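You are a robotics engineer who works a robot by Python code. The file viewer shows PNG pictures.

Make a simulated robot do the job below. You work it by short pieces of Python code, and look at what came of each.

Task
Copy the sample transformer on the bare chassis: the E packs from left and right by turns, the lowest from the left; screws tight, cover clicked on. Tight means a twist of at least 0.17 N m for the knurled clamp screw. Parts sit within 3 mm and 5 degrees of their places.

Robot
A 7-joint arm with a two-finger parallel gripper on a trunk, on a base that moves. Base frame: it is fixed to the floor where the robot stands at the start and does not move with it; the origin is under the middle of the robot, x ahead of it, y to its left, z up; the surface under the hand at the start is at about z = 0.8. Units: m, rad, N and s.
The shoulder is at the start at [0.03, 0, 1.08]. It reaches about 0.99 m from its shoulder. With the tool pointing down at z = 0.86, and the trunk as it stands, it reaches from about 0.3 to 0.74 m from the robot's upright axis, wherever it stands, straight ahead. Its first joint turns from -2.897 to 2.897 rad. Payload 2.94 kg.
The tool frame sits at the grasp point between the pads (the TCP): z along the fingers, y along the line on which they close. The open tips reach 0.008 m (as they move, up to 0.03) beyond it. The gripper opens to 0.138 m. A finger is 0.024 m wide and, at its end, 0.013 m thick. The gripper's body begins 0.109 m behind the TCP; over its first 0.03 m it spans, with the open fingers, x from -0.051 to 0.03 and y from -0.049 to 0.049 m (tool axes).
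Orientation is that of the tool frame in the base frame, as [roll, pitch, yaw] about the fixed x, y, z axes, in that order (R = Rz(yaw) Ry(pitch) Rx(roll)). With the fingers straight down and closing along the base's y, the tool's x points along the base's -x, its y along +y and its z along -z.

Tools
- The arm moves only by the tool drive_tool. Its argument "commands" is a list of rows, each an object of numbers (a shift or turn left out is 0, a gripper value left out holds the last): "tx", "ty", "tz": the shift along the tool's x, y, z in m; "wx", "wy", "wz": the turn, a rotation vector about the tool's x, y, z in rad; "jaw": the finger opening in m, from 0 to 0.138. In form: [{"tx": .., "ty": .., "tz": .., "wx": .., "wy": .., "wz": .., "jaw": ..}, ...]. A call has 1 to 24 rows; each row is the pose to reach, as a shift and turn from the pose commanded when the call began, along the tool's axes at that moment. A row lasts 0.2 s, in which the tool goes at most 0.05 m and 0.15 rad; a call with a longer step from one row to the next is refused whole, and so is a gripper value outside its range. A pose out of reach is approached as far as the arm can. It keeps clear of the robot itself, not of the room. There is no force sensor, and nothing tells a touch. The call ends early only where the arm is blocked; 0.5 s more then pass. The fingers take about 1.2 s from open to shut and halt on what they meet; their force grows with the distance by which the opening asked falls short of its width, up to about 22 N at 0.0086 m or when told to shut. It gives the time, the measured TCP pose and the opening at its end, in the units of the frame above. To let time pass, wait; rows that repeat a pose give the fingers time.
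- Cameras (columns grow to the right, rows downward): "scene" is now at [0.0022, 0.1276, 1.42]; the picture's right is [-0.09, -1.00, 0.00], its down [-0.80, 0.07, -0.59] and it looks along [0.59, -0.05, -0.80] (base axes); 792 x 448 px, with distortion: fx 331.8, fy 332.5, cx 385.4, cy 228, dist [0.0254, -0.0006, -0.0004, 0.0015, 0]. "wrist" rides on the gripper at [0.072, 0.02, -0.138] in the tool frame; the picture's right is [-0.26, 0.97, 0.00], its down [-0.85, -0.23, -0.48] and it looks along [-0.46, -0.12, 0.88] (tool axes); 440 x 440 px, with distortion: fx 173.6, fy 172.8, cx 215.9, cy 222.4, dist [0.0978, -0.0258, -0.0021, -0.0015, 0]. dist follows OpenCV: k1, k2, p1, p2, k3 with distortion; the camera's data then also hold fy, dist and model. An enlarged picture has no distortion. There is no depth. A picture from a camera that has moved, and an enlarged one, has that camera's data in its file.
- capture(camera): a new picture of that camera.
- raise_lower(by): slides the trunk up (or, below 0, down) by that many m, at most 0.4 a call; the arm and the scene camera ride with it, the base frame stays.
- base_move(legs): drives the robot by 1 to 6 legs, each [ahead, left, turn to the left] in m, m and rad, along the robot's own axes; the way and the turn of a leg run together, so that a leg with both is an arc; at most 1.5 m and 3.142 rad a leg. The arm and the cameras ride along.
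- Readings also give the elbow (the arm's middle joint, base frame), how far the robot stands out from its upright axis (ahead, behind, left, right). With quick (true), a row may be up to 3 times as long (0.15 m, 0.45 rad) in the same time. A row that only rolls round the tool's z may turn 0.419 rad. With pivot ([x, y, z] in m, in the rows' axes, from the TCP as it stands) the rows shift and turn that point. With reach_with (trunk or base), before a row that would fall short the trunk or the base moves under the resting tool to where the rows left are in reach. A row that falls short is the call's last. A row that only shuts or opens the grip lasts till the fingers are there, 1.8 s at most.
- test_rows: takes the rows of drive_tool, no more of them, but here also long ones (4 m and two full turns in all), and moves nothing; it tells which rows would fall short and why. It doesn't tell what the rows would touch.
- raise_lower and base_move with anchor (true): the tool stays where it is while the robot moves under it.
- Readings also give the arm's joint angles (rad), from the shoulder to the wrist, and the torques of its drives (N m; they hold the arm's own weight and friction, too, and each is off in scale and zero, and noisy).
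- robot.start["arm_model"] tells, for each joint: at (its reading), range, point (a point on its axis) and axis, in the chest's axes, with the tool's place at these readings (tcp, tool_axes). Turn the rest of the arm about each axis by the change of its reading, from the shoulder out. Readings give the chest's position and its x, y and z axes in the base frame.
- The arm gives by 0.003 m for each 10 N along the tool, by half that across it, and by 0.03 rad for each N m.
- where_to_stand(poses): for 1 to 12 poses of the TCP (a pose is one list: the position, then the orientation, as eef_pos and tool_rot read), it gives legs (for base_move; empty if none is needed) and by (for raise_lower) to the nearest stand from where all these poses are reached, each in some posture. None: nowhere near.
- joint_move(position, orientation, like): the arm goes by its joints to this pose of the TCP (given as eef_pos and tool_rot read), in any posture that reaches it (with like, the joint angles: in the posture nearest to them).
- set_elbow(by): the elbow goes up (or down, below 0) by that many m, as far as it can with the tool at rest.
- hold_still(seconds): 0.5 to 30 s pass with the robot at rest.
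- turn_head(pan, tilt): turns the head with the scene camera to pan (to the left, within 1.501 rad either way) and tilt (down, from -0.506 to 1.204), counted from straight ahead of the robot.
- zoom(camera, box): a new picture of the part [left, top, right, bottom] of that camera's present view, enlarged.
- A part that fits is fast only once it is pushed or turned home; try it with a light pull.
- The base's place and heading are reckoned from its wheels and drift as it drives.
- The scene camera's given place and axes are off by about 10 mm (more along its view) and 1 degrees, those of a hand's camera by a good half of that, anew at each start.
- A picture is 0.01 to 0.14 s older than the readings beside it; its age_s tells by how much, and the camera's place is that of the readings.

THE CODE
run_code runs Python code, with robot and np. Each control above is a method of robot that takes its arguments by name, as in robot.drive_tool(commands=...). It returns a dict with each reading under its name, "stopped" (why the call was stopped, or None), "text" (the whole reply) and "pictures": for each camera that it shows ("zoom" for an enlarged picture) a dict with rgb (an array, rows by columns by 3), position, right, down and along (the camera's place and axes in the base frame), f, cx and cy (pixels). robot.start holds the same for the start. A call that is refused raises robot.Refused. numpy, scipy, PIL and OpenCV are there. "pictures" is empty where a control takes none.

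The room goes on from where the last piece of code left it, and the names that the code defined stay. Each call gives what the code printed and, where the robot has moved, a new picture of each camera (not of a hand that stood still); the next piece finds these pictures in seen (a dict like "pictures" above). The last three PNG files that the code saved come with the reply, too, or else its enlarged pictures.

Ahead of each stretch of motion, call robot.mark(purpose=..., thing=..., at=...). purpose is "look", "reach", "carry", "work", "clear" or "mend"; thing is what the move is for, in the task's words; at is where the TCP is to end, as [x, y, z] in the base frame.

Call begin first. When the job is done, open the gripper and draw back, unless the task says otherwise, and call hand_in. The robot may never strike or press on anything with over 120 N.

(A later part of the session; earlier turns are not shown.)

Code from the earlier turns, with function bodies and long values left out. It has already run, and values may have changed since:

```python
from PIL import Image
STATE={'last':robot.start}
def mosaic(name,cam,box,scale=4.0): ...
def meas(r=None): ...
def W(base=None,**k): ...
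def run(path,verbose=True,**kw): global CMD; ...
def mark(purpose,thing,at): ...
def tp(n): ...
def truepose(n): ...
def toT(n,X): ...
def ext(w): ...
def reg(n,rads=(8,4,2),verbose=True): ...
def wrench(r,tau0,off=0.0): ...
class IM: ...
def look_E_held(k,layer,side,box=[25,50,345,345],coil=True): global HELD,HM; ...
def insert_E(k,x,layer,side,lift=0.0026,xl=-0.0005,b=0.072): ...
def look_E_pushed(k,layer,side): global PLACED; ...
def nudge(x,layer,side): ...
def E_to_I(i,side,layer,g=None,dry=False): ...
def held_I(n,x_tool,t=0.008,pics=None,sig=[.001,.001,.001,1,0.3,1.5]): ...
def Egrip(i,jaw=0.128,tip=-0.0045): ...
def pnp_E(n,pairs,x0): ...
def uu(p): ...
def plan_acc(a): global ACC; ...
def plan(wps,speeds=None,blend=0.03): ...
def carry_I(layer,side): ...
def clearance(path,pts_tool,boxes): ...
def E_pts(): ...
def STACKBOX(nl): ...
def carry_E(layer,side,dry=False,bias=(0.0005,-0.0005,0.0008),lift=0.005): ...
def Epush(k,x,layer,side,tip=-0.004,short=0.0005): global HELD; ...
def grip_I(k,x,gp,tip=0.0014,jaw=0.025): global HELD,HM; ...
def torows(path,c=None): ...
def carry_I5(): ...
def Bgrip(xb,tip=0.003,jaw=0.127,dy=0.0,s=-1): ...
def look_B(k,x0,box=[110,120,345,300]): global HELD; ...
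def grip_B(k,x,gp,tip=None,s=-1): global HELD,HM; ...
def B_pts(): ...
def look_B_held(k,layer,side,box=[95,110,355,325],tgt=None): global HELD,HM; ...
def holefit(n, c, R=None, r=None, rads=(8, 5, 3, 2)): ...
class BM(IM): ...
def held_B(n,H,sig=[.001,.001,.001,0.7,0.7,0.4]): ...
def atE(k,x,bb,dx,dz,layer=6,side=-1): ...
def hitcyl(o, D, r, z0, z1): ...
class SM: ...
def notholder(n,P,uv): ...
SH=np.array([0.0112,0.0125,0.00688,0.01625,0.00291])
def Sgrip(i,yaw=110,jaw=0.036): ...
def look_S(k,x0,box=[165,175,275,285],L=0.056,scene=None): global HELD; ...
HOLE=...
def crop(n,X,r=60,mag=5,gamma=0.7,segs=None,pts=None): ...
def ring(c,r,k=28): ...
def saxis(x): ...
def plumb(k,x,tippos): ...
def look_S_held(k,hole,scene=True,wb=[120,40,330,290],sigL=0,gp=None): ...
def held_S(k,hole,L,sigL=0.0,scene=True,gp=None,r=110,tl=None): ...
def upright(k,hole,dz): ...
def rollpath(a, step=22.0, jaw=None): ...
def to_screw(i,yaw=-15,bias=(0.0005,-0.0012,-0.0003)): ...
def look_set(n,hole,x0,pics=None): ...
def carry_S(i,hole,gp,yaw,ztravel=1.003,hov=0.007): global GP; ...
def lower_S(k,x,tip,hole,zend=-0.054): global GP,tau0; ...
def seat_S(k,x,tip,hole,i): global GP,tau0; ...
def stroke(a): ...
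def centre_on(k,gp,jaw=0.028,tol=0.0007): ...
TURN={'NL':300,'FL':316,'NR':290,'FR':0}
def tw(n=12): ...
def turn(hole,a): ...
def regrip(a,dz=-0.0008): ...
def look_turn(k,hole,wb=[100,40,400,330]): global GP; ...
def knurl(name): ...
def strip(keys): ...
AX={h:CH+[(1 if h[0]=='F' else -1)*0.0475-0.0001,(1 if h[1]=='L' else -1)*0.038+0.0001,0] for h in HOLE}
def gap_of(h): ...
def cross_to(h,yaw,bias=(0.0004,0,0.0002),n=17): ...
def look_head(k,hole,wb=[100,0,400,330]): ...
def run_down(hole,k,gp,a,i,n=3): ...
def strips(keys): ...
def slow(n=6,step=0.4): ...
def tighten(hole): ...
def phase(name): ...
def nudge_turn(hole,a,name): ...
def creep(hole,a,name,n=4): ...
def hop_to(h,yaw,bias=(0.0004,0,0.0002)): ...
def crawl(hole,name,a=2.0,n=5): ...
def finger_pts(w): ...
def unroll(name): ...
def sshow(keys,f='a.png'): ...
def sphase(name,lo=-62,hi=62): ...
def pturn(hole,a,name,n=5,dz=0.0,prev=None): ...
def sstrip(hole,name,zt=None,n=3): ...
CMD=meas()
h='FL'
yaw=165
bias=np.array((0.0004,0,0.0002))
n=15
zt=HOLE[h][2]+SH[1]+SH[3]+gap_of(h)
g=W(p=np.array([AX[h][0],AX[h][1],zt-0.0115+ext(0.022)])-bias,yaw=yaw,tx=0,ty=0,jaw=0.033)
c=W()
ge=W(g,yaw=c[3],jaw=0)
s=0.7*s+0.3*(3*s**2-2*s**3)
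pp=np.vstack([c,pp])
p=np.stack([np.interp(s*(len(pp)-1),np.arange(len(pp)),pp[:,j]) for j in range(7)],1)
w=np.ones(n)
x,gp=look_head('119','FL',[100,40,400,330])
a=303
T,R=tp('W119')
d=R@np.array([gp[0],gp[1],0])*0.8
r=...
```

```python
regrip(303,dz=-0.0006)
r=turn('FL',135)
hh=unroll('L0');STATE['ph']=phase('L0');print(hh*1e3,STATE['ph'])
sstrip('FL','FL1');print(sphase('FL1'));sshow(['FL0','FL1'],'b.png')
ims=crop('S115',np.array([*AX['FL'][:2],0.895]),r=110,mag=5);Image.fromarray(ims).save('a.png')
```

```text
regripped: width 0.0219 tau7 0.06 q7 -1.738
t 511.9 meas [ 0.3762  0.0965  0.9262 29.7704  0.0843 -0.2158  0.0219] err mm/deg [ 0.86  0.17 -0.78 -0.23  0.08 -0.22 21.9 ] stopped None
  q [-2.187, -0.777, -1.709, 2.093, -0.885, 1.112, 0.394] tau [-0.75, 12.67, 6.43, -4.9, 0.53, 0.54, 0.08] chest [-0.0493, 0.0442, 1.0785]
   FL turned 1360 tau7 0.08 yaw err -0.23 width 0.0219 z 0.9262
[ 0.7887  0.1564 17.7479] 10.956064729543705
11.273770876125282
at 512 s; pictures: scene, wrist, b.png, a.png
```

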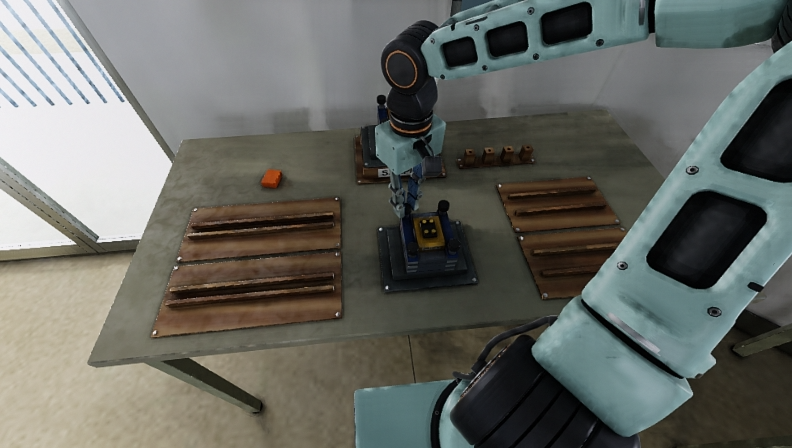

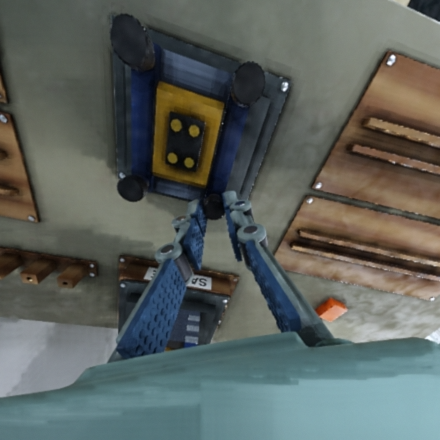

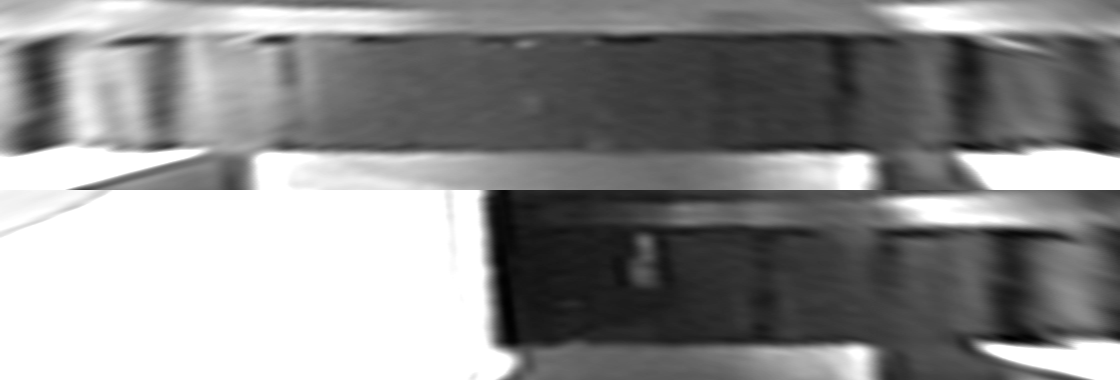

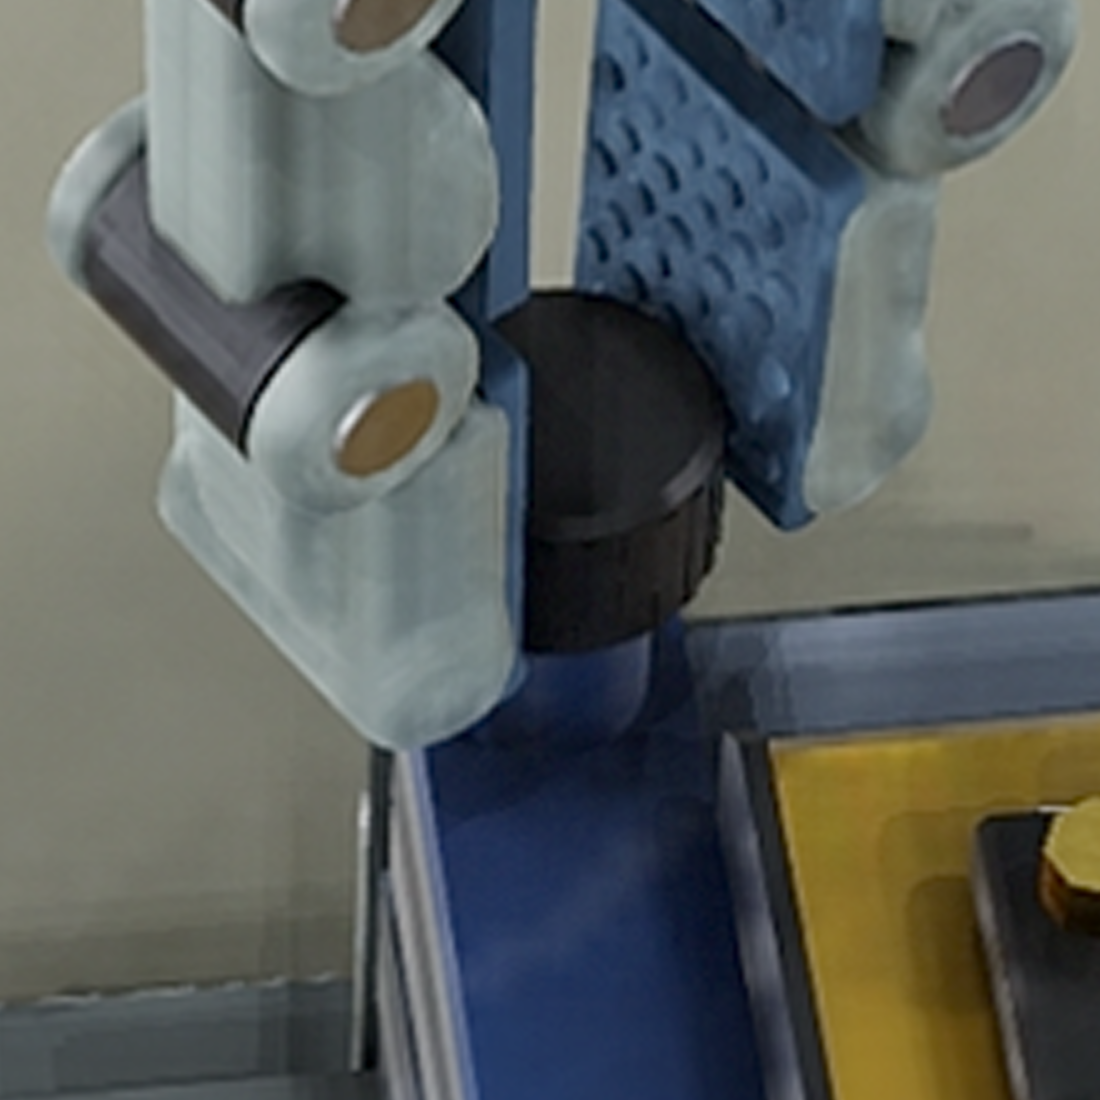

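```python
RL=[]
def step(hole,a,name,n=3):
    r=run([W(dyaw=-a*(j+1)/n) for j in range(n)],verbose=False);TURN[hole]+=a;h=unroll(name);ph=phase(name)
    sl=(STATE.get('ph',ph)-ph+3)%15-3;STATE['ph']=ph;sstrip(hole,name);y=CMD[3]
    sp=sphase(name,lo=max(-62,-30+1.6*y) if y>0 else -62,hi=62 if y>0 else min(62,50+1.2*y))
    RL.append((TURN[hole],r['joint torques'][6],sl,sp))
    print('  ',name,'TURN',TURN[hole],'yaw',round(meas(r)[3],2),'tau7',r['joint torques'][6],'wrist slip',round(sl,1),'scene phase',round(sp,1),'q',r['joint angles'][0],r['joint angles'][6],'w',r['gripper_width']);return sl,r
for j in range(6):
    sl,r=step('FL',10,'L%d'%(j+1),n=3)
    if r['joint torques'][6]>0.17 or sl>5: break
sshow(['FL1']+['L%d'%(i+1) for i in range(j+1)],'b.png')
```

```text
L1 TURN 1370 yaw 19.63 tau7 0.09 wrist slip 0.4 scene phase 1.2 q -2.199 0.553 w 0.0219
   L2 TURN 1380 yaw 9.72 tau7 0.08 wrist slip -0.9 scene phase 6.1 q -2.208 0.696 w 0.0219
   L3 TURN 1390 yaw 0.03 tau7 0.06 wrist slip 0.8 scene phase 11.9 q -2.222 0.836 w 0.0219
   L4 TURN 1400 yaw -10.35 tau7 0.07 wrist slip -0.1 scene phase 5.0 q -2.238 0.984 w 0.0219
   L5 TURN 1410 yaw -20.14 tau7 0.07 wrist slip -0.2 scene phase 10.2 q -2.253 1.124 w 0.0219
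   L6 TURN 1420 yaw -30.34 tau7 0.13 wrist slip 0.5 scene phase 1.0 q -2.274 1.269 w 0.0219
at 517 s; pictures: scene, wrist, b.png
```

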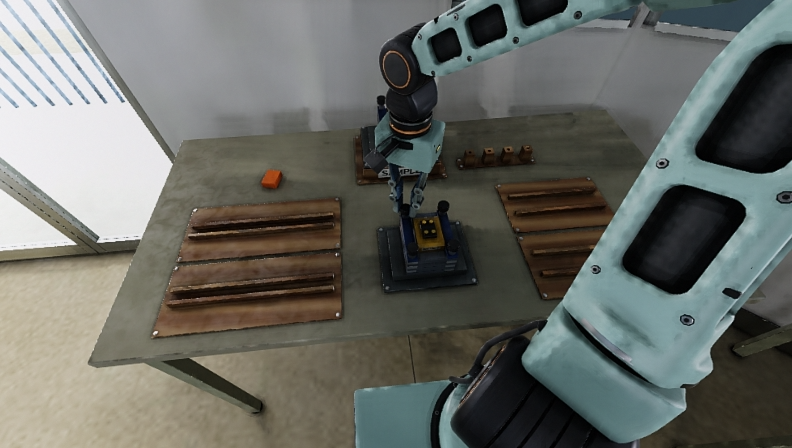

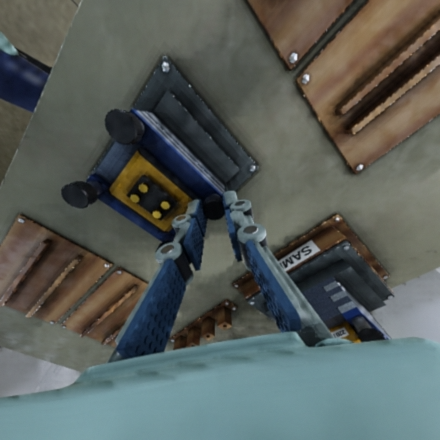

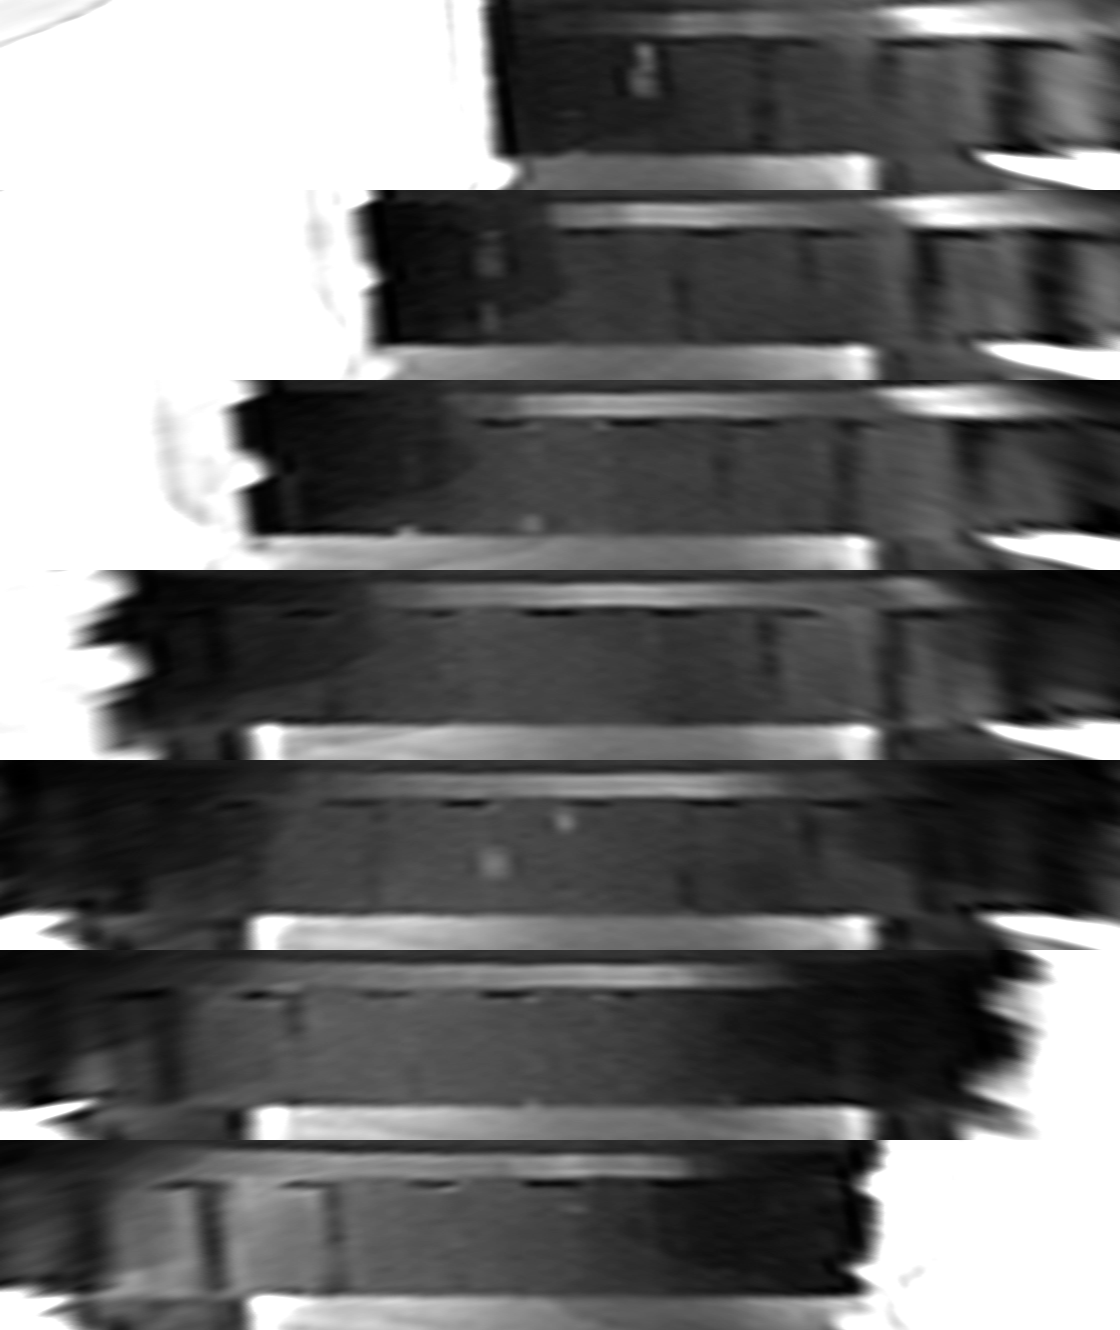

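```python
ks=[]
for j in range(8):
    sl,r=step('FL',4,'M%d'%(j+1),n=3);ks.append('M%d'%(j+1))
    if j>0 and RL[-1][2]+RL[-2][2]>6: break
strips(['L6']+ks)
```

```text
M1 TURN 1424 yaw -33.95 tau7 0.12 wrist slip 0.7 scene phase 12.8 q -2.285 1.325 w 0.0219
   M2 TURN 1428 yaw -37.85 tau7 0.09 wrist slip 1.3 scene phase 9.8 q -2.286 1.379 w 0.0219
   M3 TURN 1432 yaw -42.09 tau7 0.14 wrist slip 1.6 scene phase 8.8 q -2.3 1.44 w 0.0217
   M4 TURN 1436 yaw -45.93 tau7 0.15 wrist slip 0.2 scene phase 5.1 q -2.307 1.496 w 0.0217
   M5 TURN 1440 yaw -49.65 tau7 0.2 wrist slip 3.6 scene phase 1.5 q -2.316 1.55 w 0.0217
   M6 TURN 1444 yaw -53.83 tau7 0.17 wrist slip -0.7 scene phase 14.8 q -2.327 1.609 w 0.0217
   M7 TURN 1448 yaw -57.9 tau7 0.21 wrist slip 0.2 scene phase 11.5 q -2.339 1.67 w 0.0217
   M8 TURN 1452 yaw -61.91 tau7 0.24 wrist slip -0.0 scene phase 7.9 q -2.347 1.726 w 0.0217
at 524 s; pictures: scene, wrist, b.png
```

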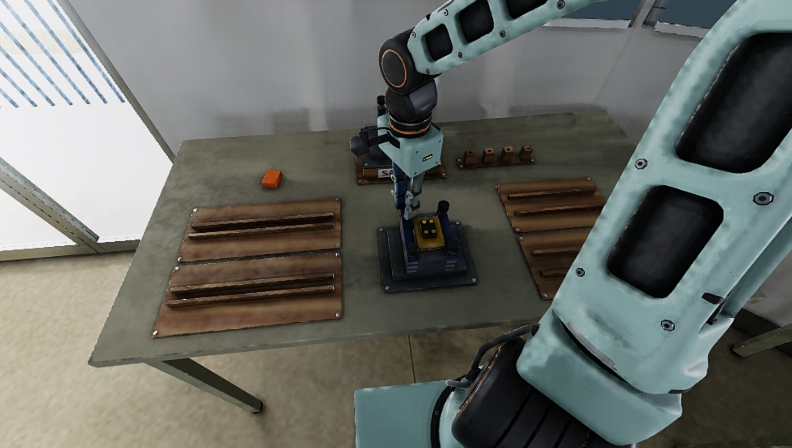

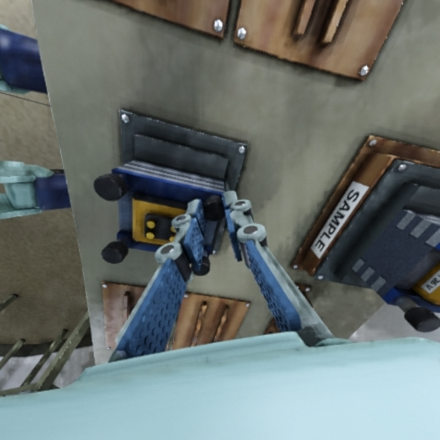

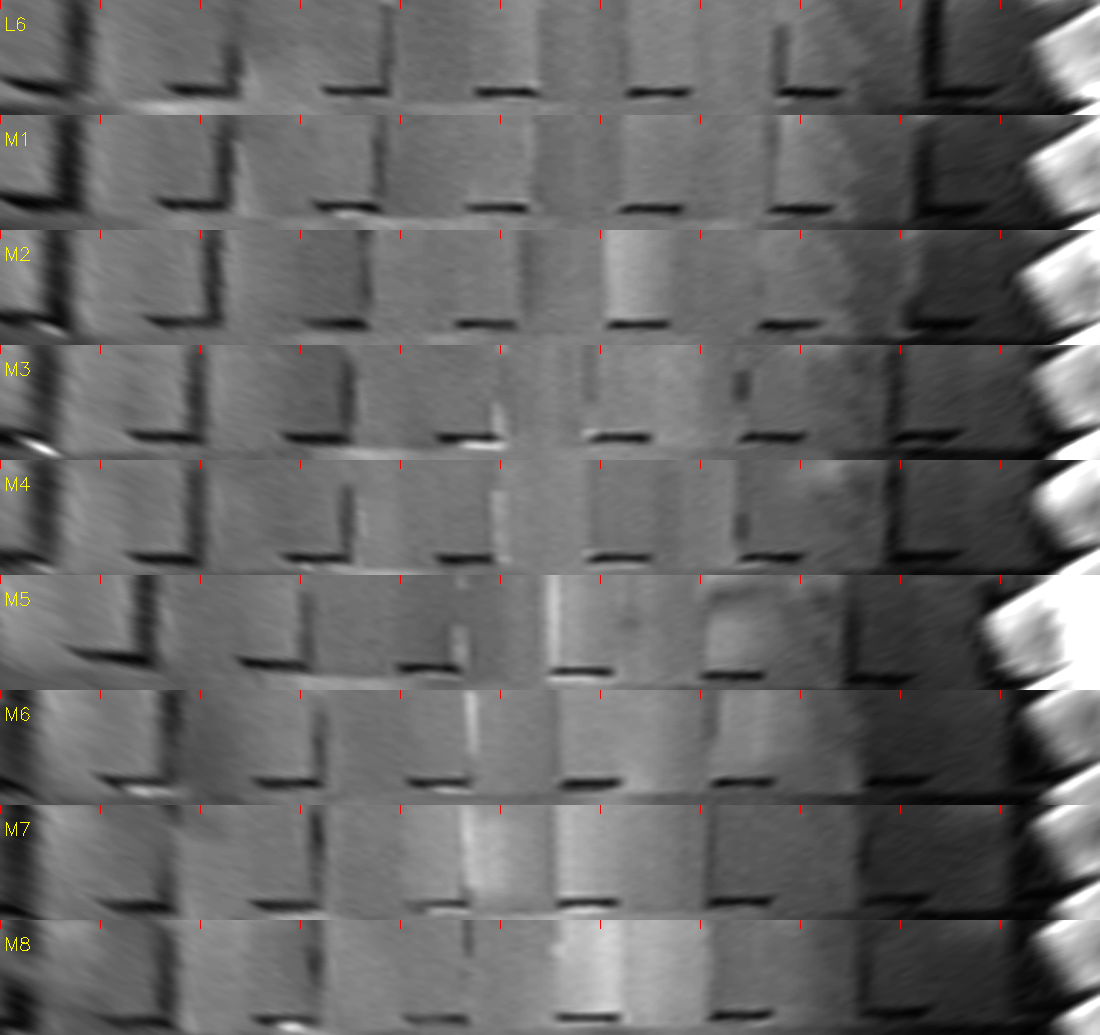

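```python
ks=[]
for j in range(8):
    sl,r=step('FL',4,'N%d'%(j+1),n=3);ks.append('N%d'%(j+1))
    if j>0 and RL[-1][2]+RL[-2][2]>6.5: break
strips(['M8']+ks);sshow(['M8']+ks[:6],'a.png')
```

```text
N1 TURN 1456 yaw -65.81 tau7 0.27 wrist slip 2.9 scene phase 5.3 q -2.356 1.78 w 0.0217
   N2 TURN 1460 yaw -69.53 tau7 0.27 wrist slip 2.7 scene phase 3.3 q -2.368 1.838 w 0.0222
   N3 TURN 1464 yaw -73.83 tau7 0.26 wrist slip 0.1 scene phase 1.0 q -2.377 1.899 w 0.0222
   N4 TURN 1468 yaw -77.67 tau7 0.24 wrist slip 5.5 scene phase 14.0 q -2.388 1.957 w 0.0222
   N5 TURN 1472 yaw -81.68 tau7 0.19 wrist slip 0.9 scene phase 1.0 q -2.395 2.016 w 0.0222
   N6 TURN 1476 yaw -85.86 tau7 0.16 wrist slip 5.6 scene phase 14.2 q -2.405 2.075 w 0.0222
   N7 TURN 1480 yaw -89.76 tau7 0.19 wrist slip 3.7 scene phase 11.2 q -2.414 2.135 w 0.0214
at 530 s; pictures: scene, wrist, b.png, a.png
```

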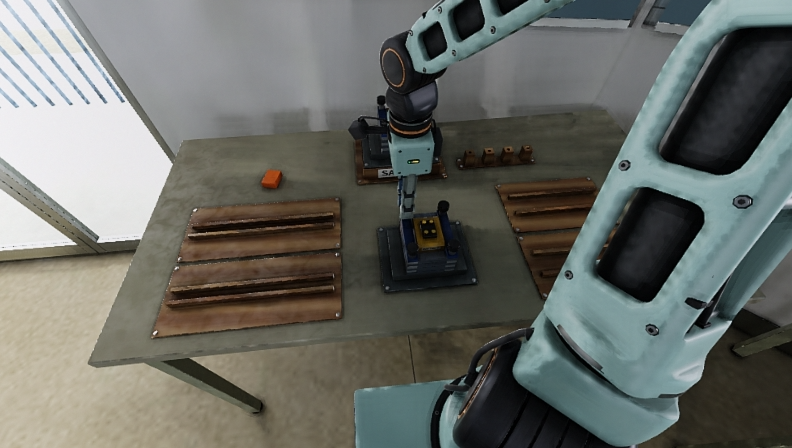

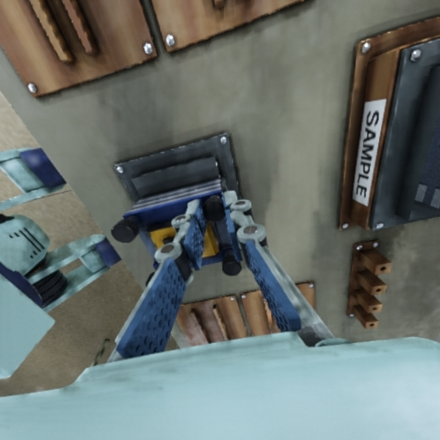

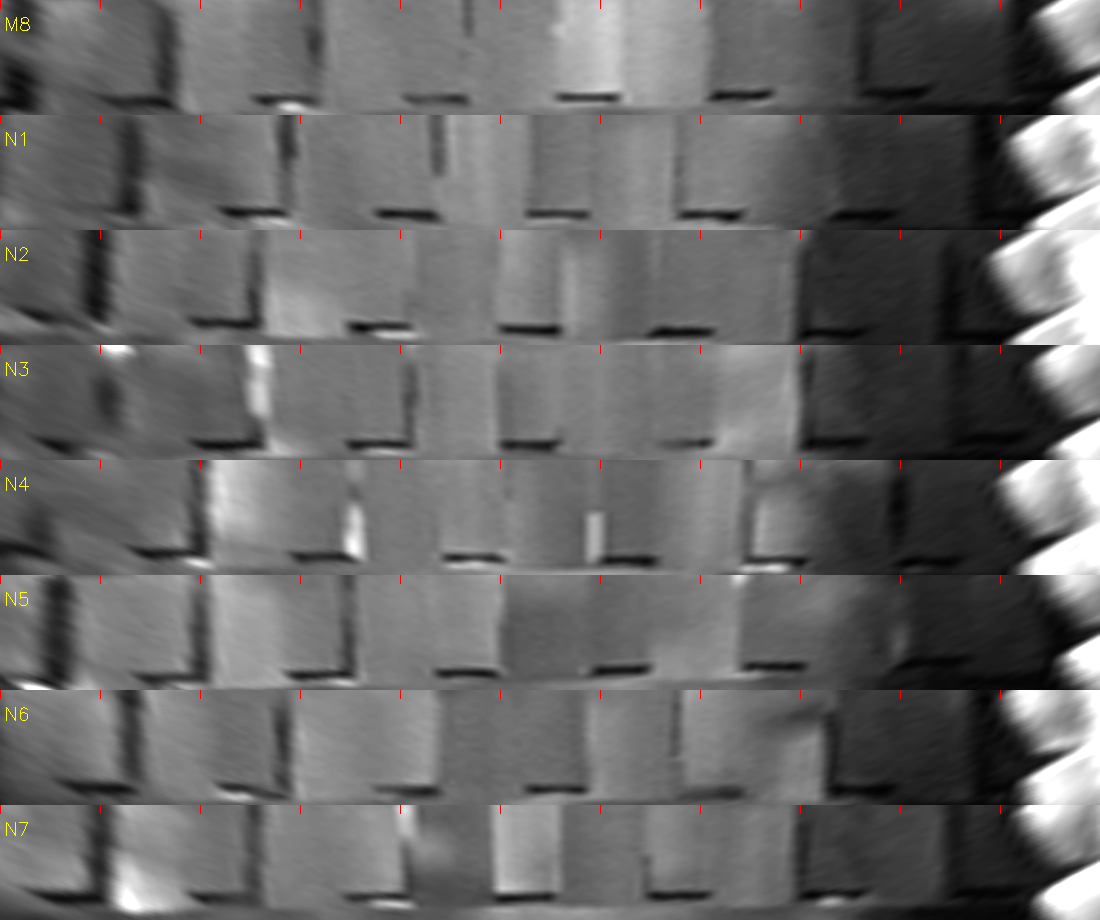

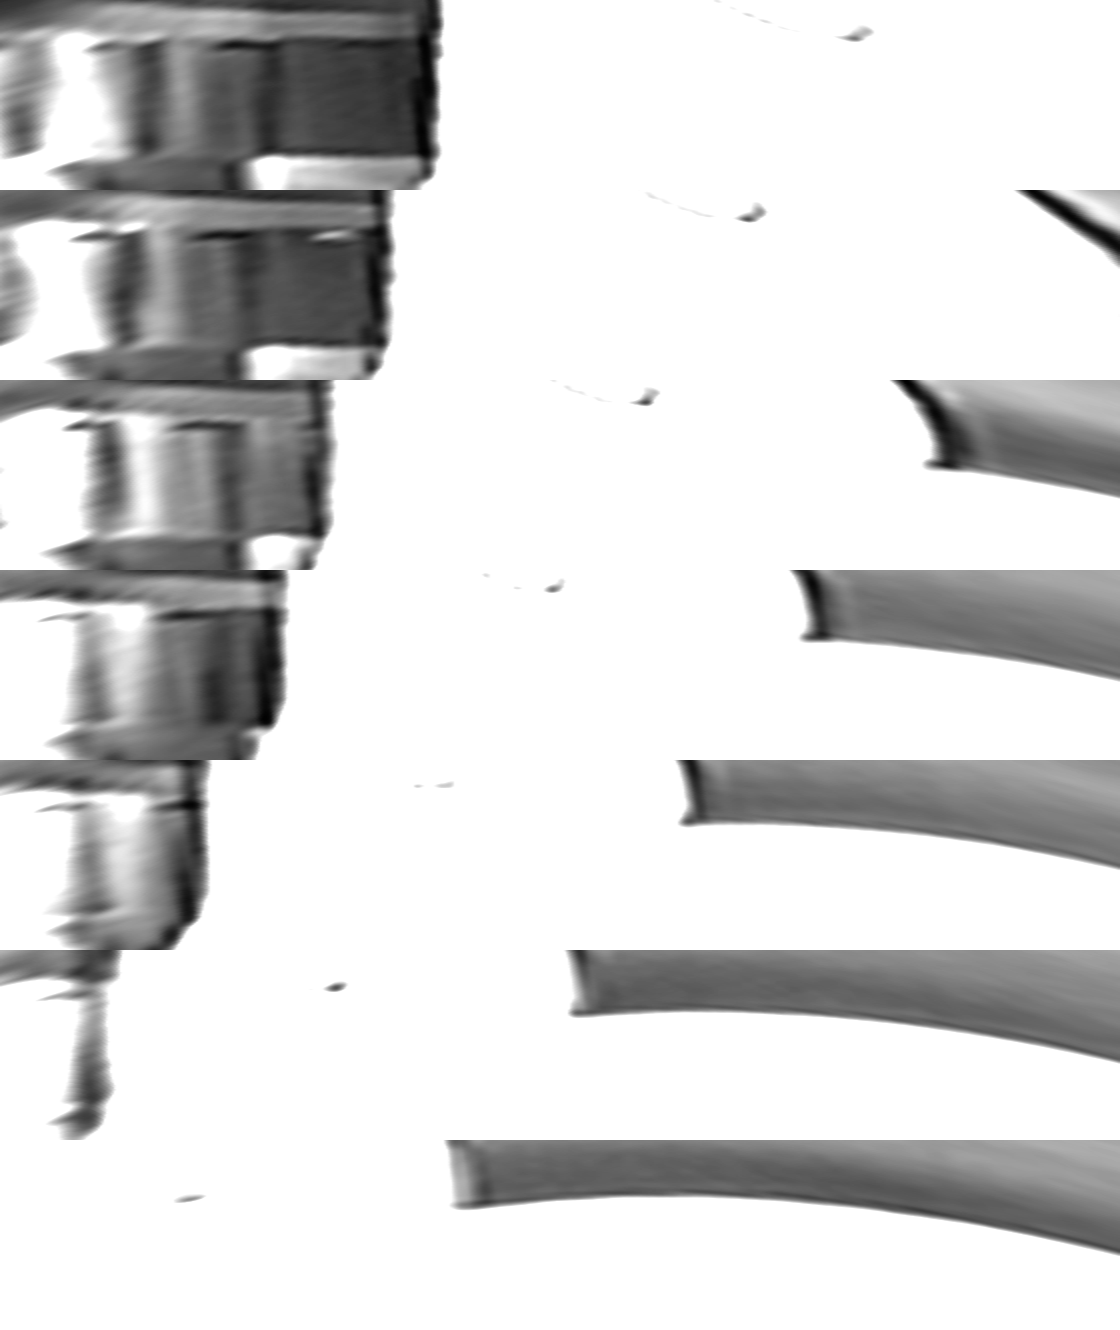

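```python
A=AX['FL'];print(CMD,meas())
g=W(x=A[0]-0.0085,y=A[1]+0.0112+0.012+0.003,z=0.9235,yaw=-90,jaw=0.0)
mark('reach','clamp screw 2',g)
run([W(jaw=0.029)],verbose=False)
c=W()
r=run([W(c,dy=0.005),W(c,dy=0.015,dz=-0.001),W(c,y=g[1]-0.002,dz=-0.002),W(g,dx=0.005,dy=0.001,jaw=0.015),W(g,jaw=0.0),W(g,jaw=0.0)])
TAU0=np.array(r['joint torques'])
def look2(k,h):
    mosaic('W'+k,'wrist',[100,40,400,330],6);reg('W'+k,verbose=False);print(' true-cmd',np.round((truepose('W'+k)-CMD)*[1e3,1e3,1e3,1,1,1,1e3],2))
    X=np.array([*AX[h][:2],0.9097]);print(' head in tool',np.round(toT('W'+k,X)*1e3,2))
    sstrip(h,h+k);print(' phase',round(sphase(h+k),2))
    ims=[crop(q,X,r=110,mag=3.5) for q in('W'+k,'S115')];Image.fromarray(np.hstack(ims)).save('a.png')
look2('120','FL');sshow(['M8','FL120'],'b.png')
```

```text
[  0.3753   0.0963   0.927  -90.       0.       0.       0.    ] [  0.3762   0.0956   0.9248 -89.7591   0.0004  -0.0913   0.0214]
t 532.1 meas [  0.3674   0.121    0.9229 -90.1028  -0.0576  -0.1484   0.0001] err mm/deg [ 0.28 -0.94 -0.6  -0.1  -0.06 -0.15  0.1 ] stopped None
  q [-2.442, -0.45, -2.077, 2.107, -0.522, 0.874, 2.241] tau [-0.16, 11.41, 3.69, -6.95, 0.16, 0.11, 0.01] chest [-0.0497, 0.0447, 1.0804]
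 true-cmd [ 0.61 -0.73  0.54 -0.03 -0.08 -0.08  0.1 ]
 head in tool [-25.45   7.88  14.38]
 phase 11.13
at 532 s; pictures: scene, wrist, a.png, b.png
```

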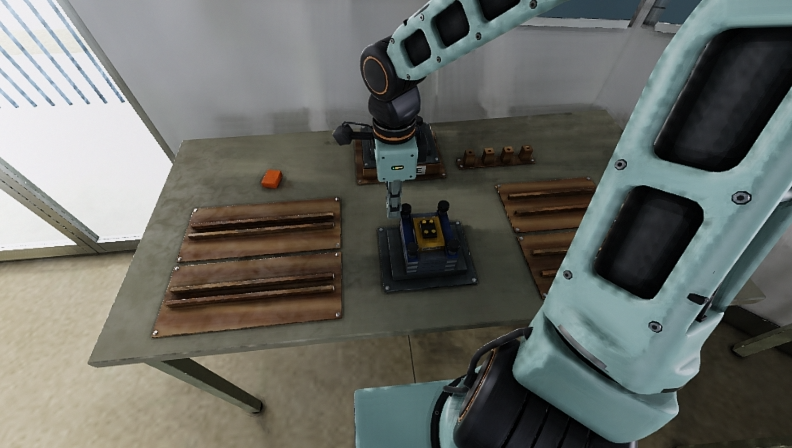

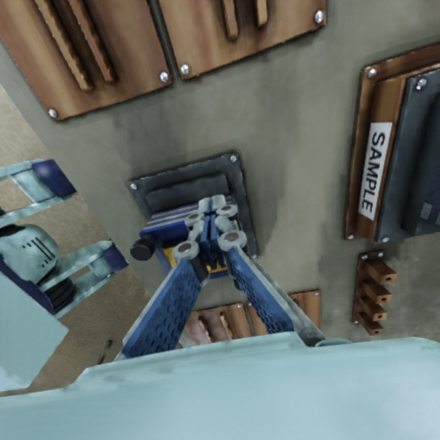

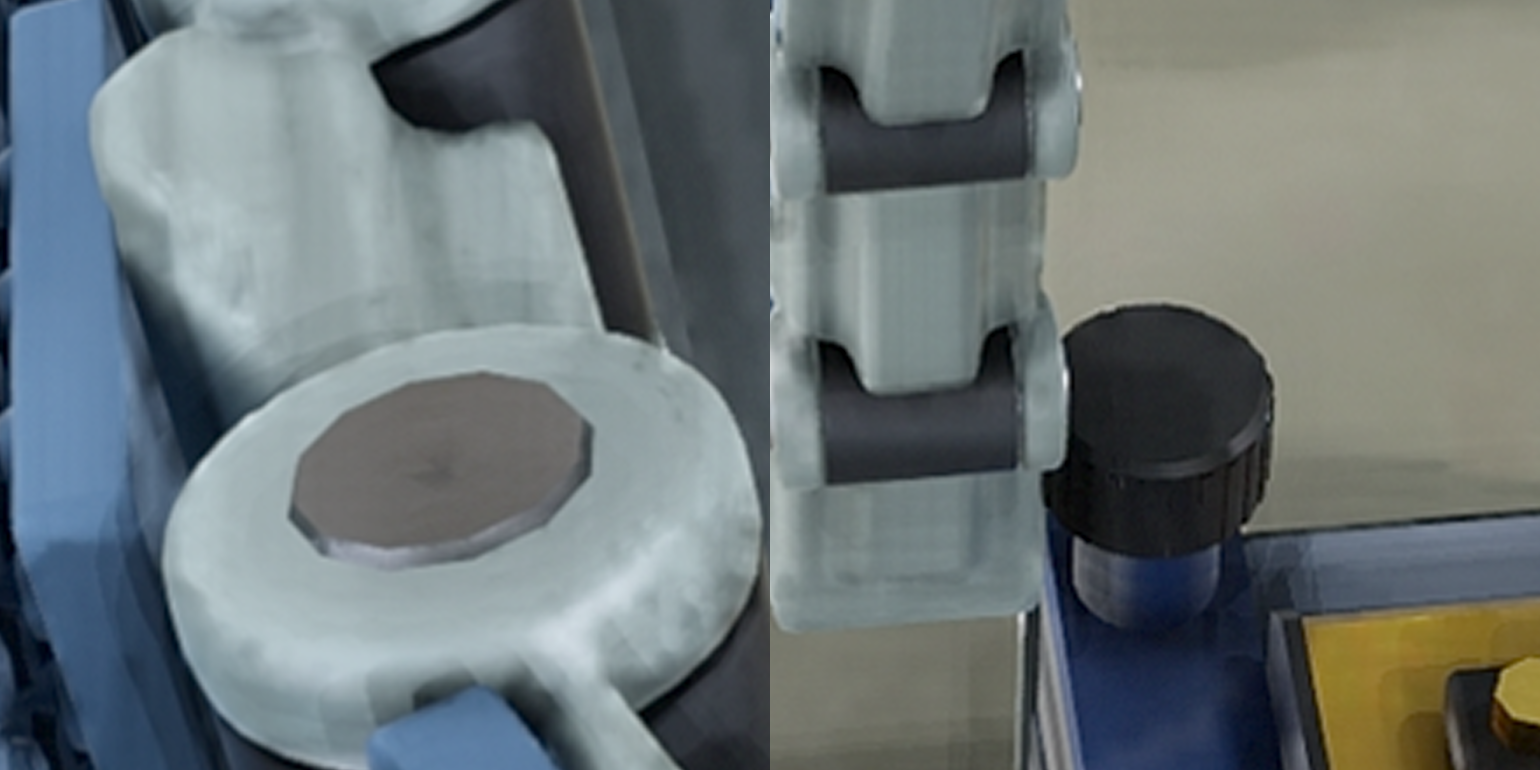

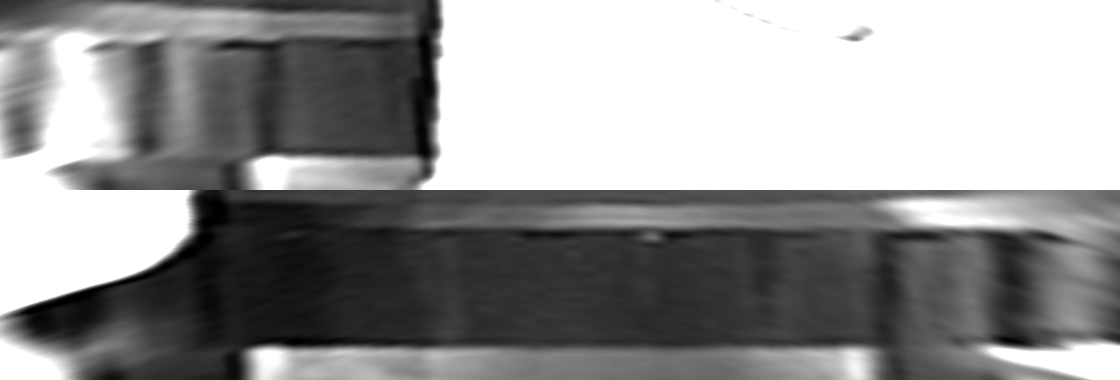

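```python
c=W();mark('work','clamp screw 2',W(dy=-0.0022,dx=0.003))
r=run([W(c,dy=-0.0025),W(c,dy=-0.0055,dx=0.0004),W(c,dy=-0.0075,dx=0.0013),W(c,dy=-0.008,dx=0.0028),W(c,dy=-0.008,dx=0.004)])
def wr(r): print(' wrench',np.round(wrench(r,TAU0,off=0.02),2),'tau7',r['joint torques'][6],'w',r['gripper_width'])
wr(r);look2('121','FL');sshow(['FL120','FL121'],'b.png');print(sphase('FL120',lo=0),sphase('FL121',lo=0))
```

```text
t 533.1 meas [  0.3676   0.1187   0.9226 -89.8734   0.2289   0.1491   0.0001] err mm/deg [-3.52  4.76 -0.9   0.13  0.23  0.15  0.1 ] stopped None
  q [-2.426, -0.457, -2.073, 2.105, -0.518, 0.878, 2.222] tau [3.37, 13.08, 0.03, -9.82, -2.15, 0.23, 0.04] chest [-0.0487, 0.0455, 1.0802]
 wrench [ 7.66 -7.77 -0.44 -0.2   0.48 -0.03] tau7 0.04 w 0.0001
 true-cmd [-3.58  3.97  0.25  0.18  0.25  0.2   0.1 ]
 head in tool [-22.26   8.06  13.92]
 phase 11.37
10.978572269965934 10.823372119691491
at 533 s; pictures: scene, wrist, a.png, b.png
```

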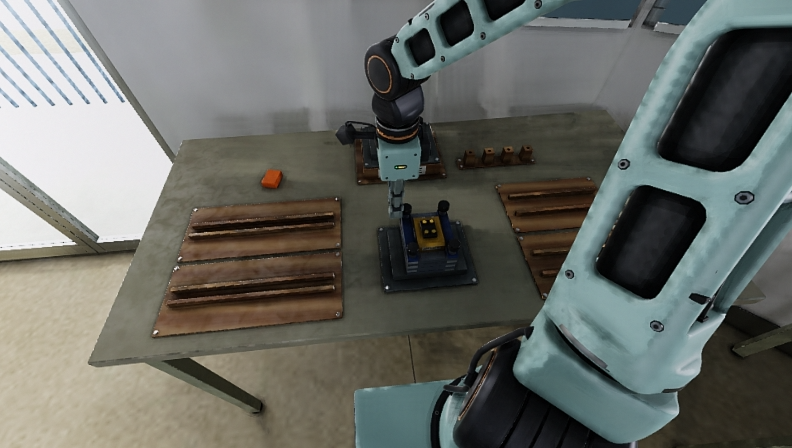

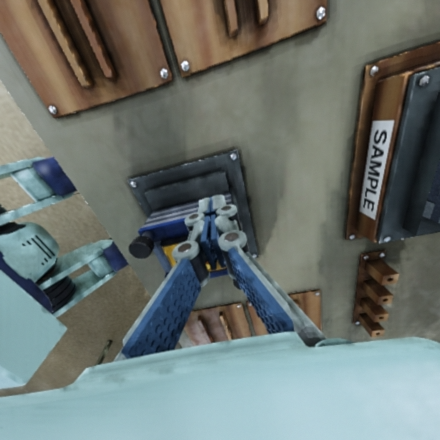

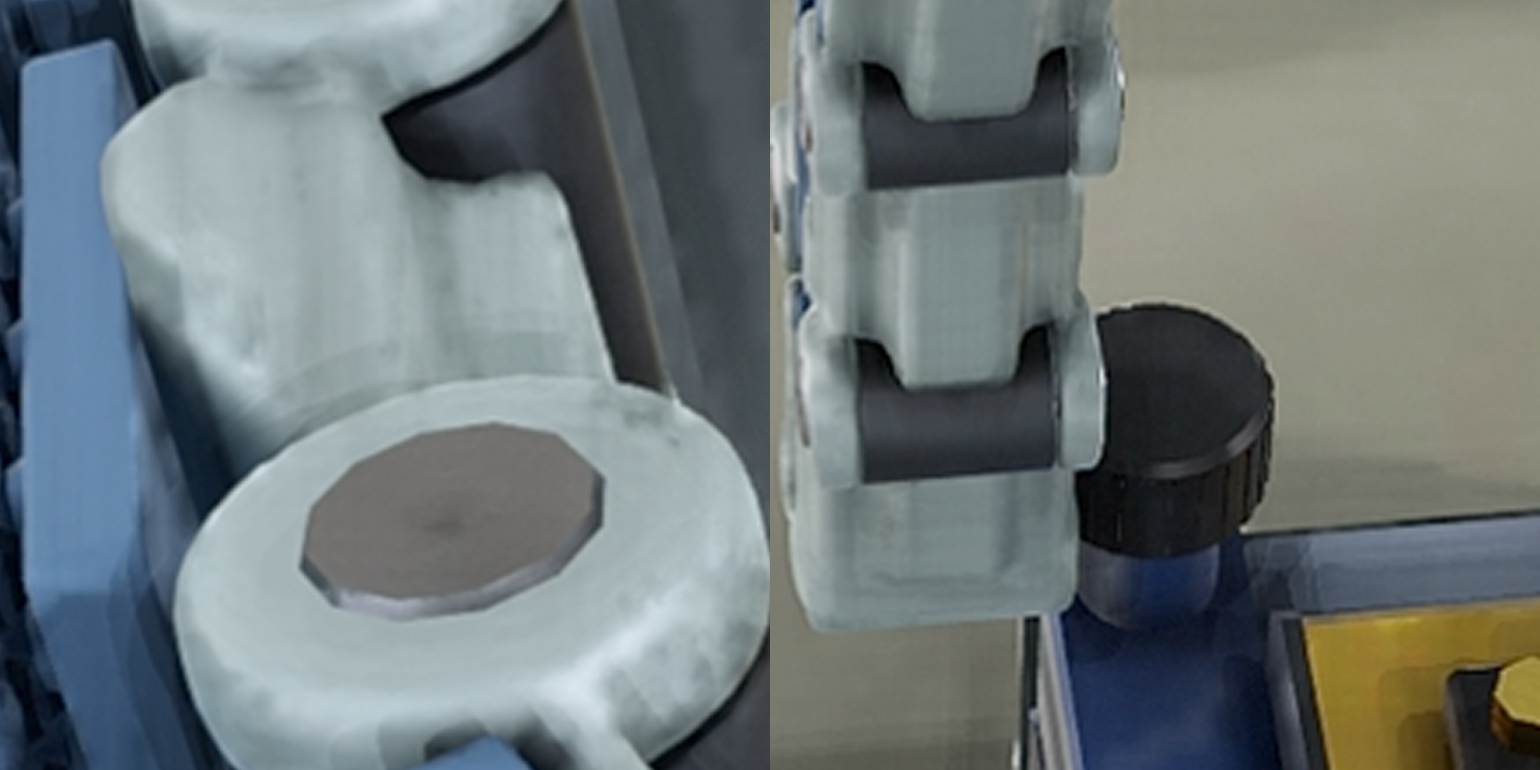

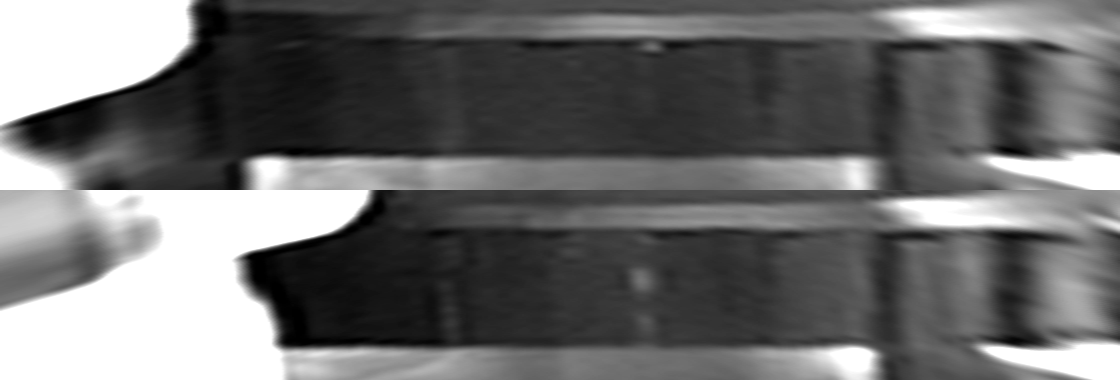

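```python
c=W()
r=run([W(c,dy=-0.002,dx=0.0015),W(c,dy=-0.0045,dx=0.004),W(c,dy=-0.0055,dx=0.006)])
wr(r);look2('122','FL');sshow(['FL120','FL121','FL122'],'b.png');print(sphase('FL122',lo=0))
```

```text
t 533.9 meas [  0.3701   0.117    0.9233 -89.6982   0.5692   0.7245   0.0001] err mm/deg [-7.02  8.56 -0.2   0.3   0.57  0.72  0.1 ] stopped None
  q [-2.423, -0.469, -2.075, 2.091, -0.515, 0.887, 2.211] tau [6.12, 15.01, -3.96, -13.01, -4.74, 0.04, -0.06] chest [-0.0508, 0.0452, 1.0803]
 wrench [ 17.03 -14.41  -2.33  -0.78   1.15   0.09] tau7 -0.06 w 0.0001
 true-cmd [-7.59  9.28  0.39  0.23  0.59  0.69  0.1 ]
 head in tool [-22.15   6.17  13.89]
 phase 11.29
11.292525838484027
at 534 s; pictures: scene, wrist, a.png, b.png
```

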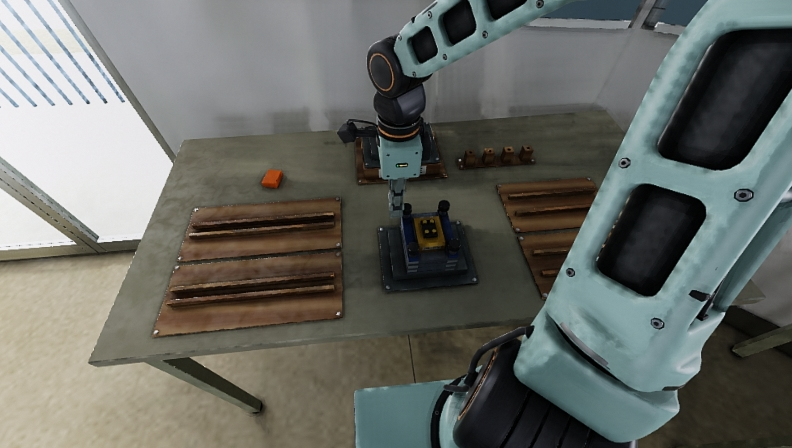

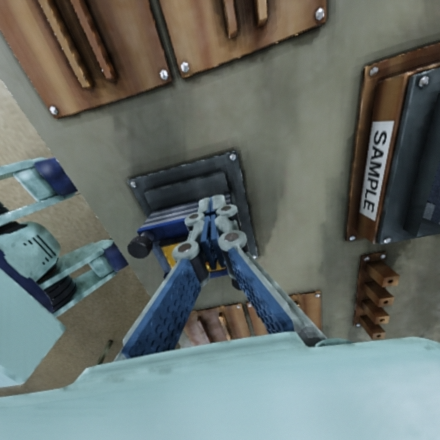

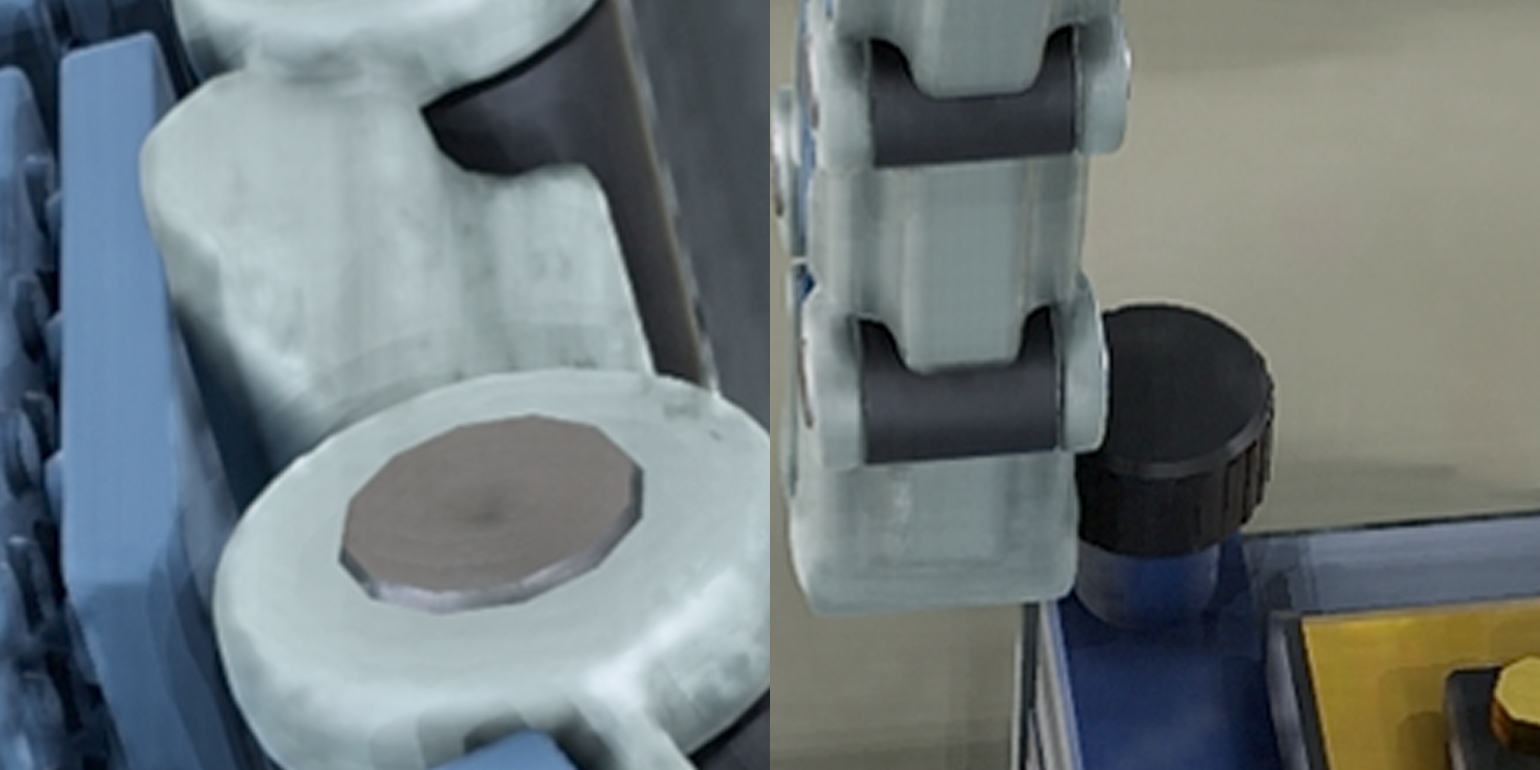

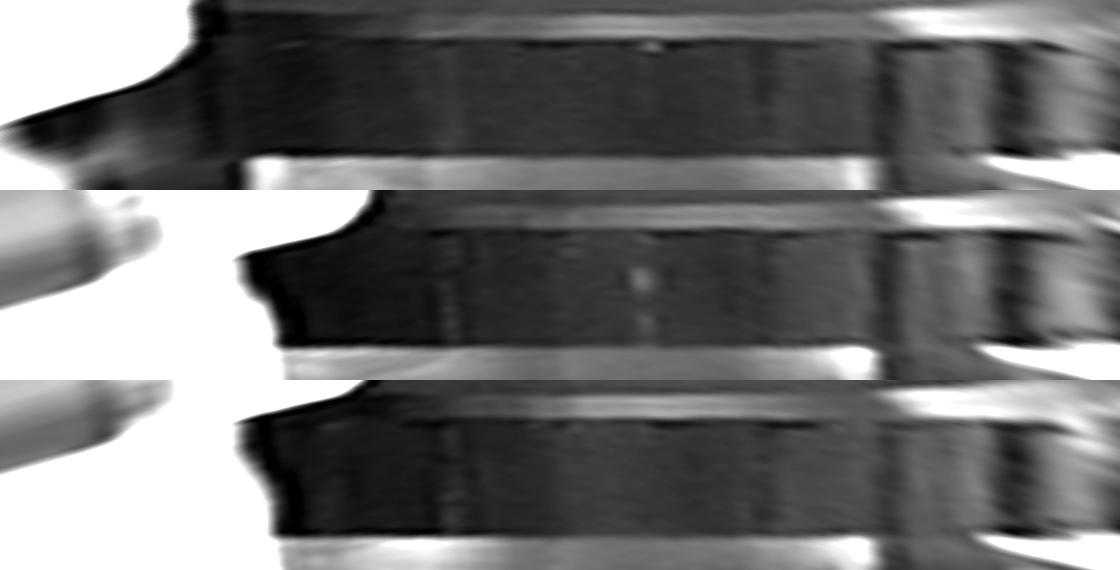

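```python
c=W()
r=run([W(c,dy=-0.0018,dx=0.001),W(c,dy=-0.0035,dx=0.003),W(c,dy=-0.004,dx=0.005)])
wr(r);look2('123','FL');sshow(['FL120','FL122','FL123'],'b.png');print(sphase('FL123',lo=0))
```

```text
t 534.7 meas [  0.3709   0.1167   0.9228 -89.8619   1.1432   1.1825   0.0001] err mm/deg [-11.22  12.26  -0.7    0.14   1.14   1.18   0.1 ] stopped None
  q [-2.419, -0.483, -2.075, 2.079, -0.511, 0.899, 2.199] tau [9.7, 17.03, -7.31, -17.0, -7.36, -0.46, -0.14] chest [-0.0511, 0.0466, 1.08]
 wrench [ 26.01 -22.31  -2.08  -0.82   1.51   0.19] tau7 -0.14 w 0.0001
 true-cmd [-11.54  13.01   0.27   0.2    1.1    1.18   0.1 ]
 head in tool [-21.99   5.25  13.54]
 phase 10.97
11.403277412054711
at 535 s; pictures: scene, wrist, a.png, b.png
```

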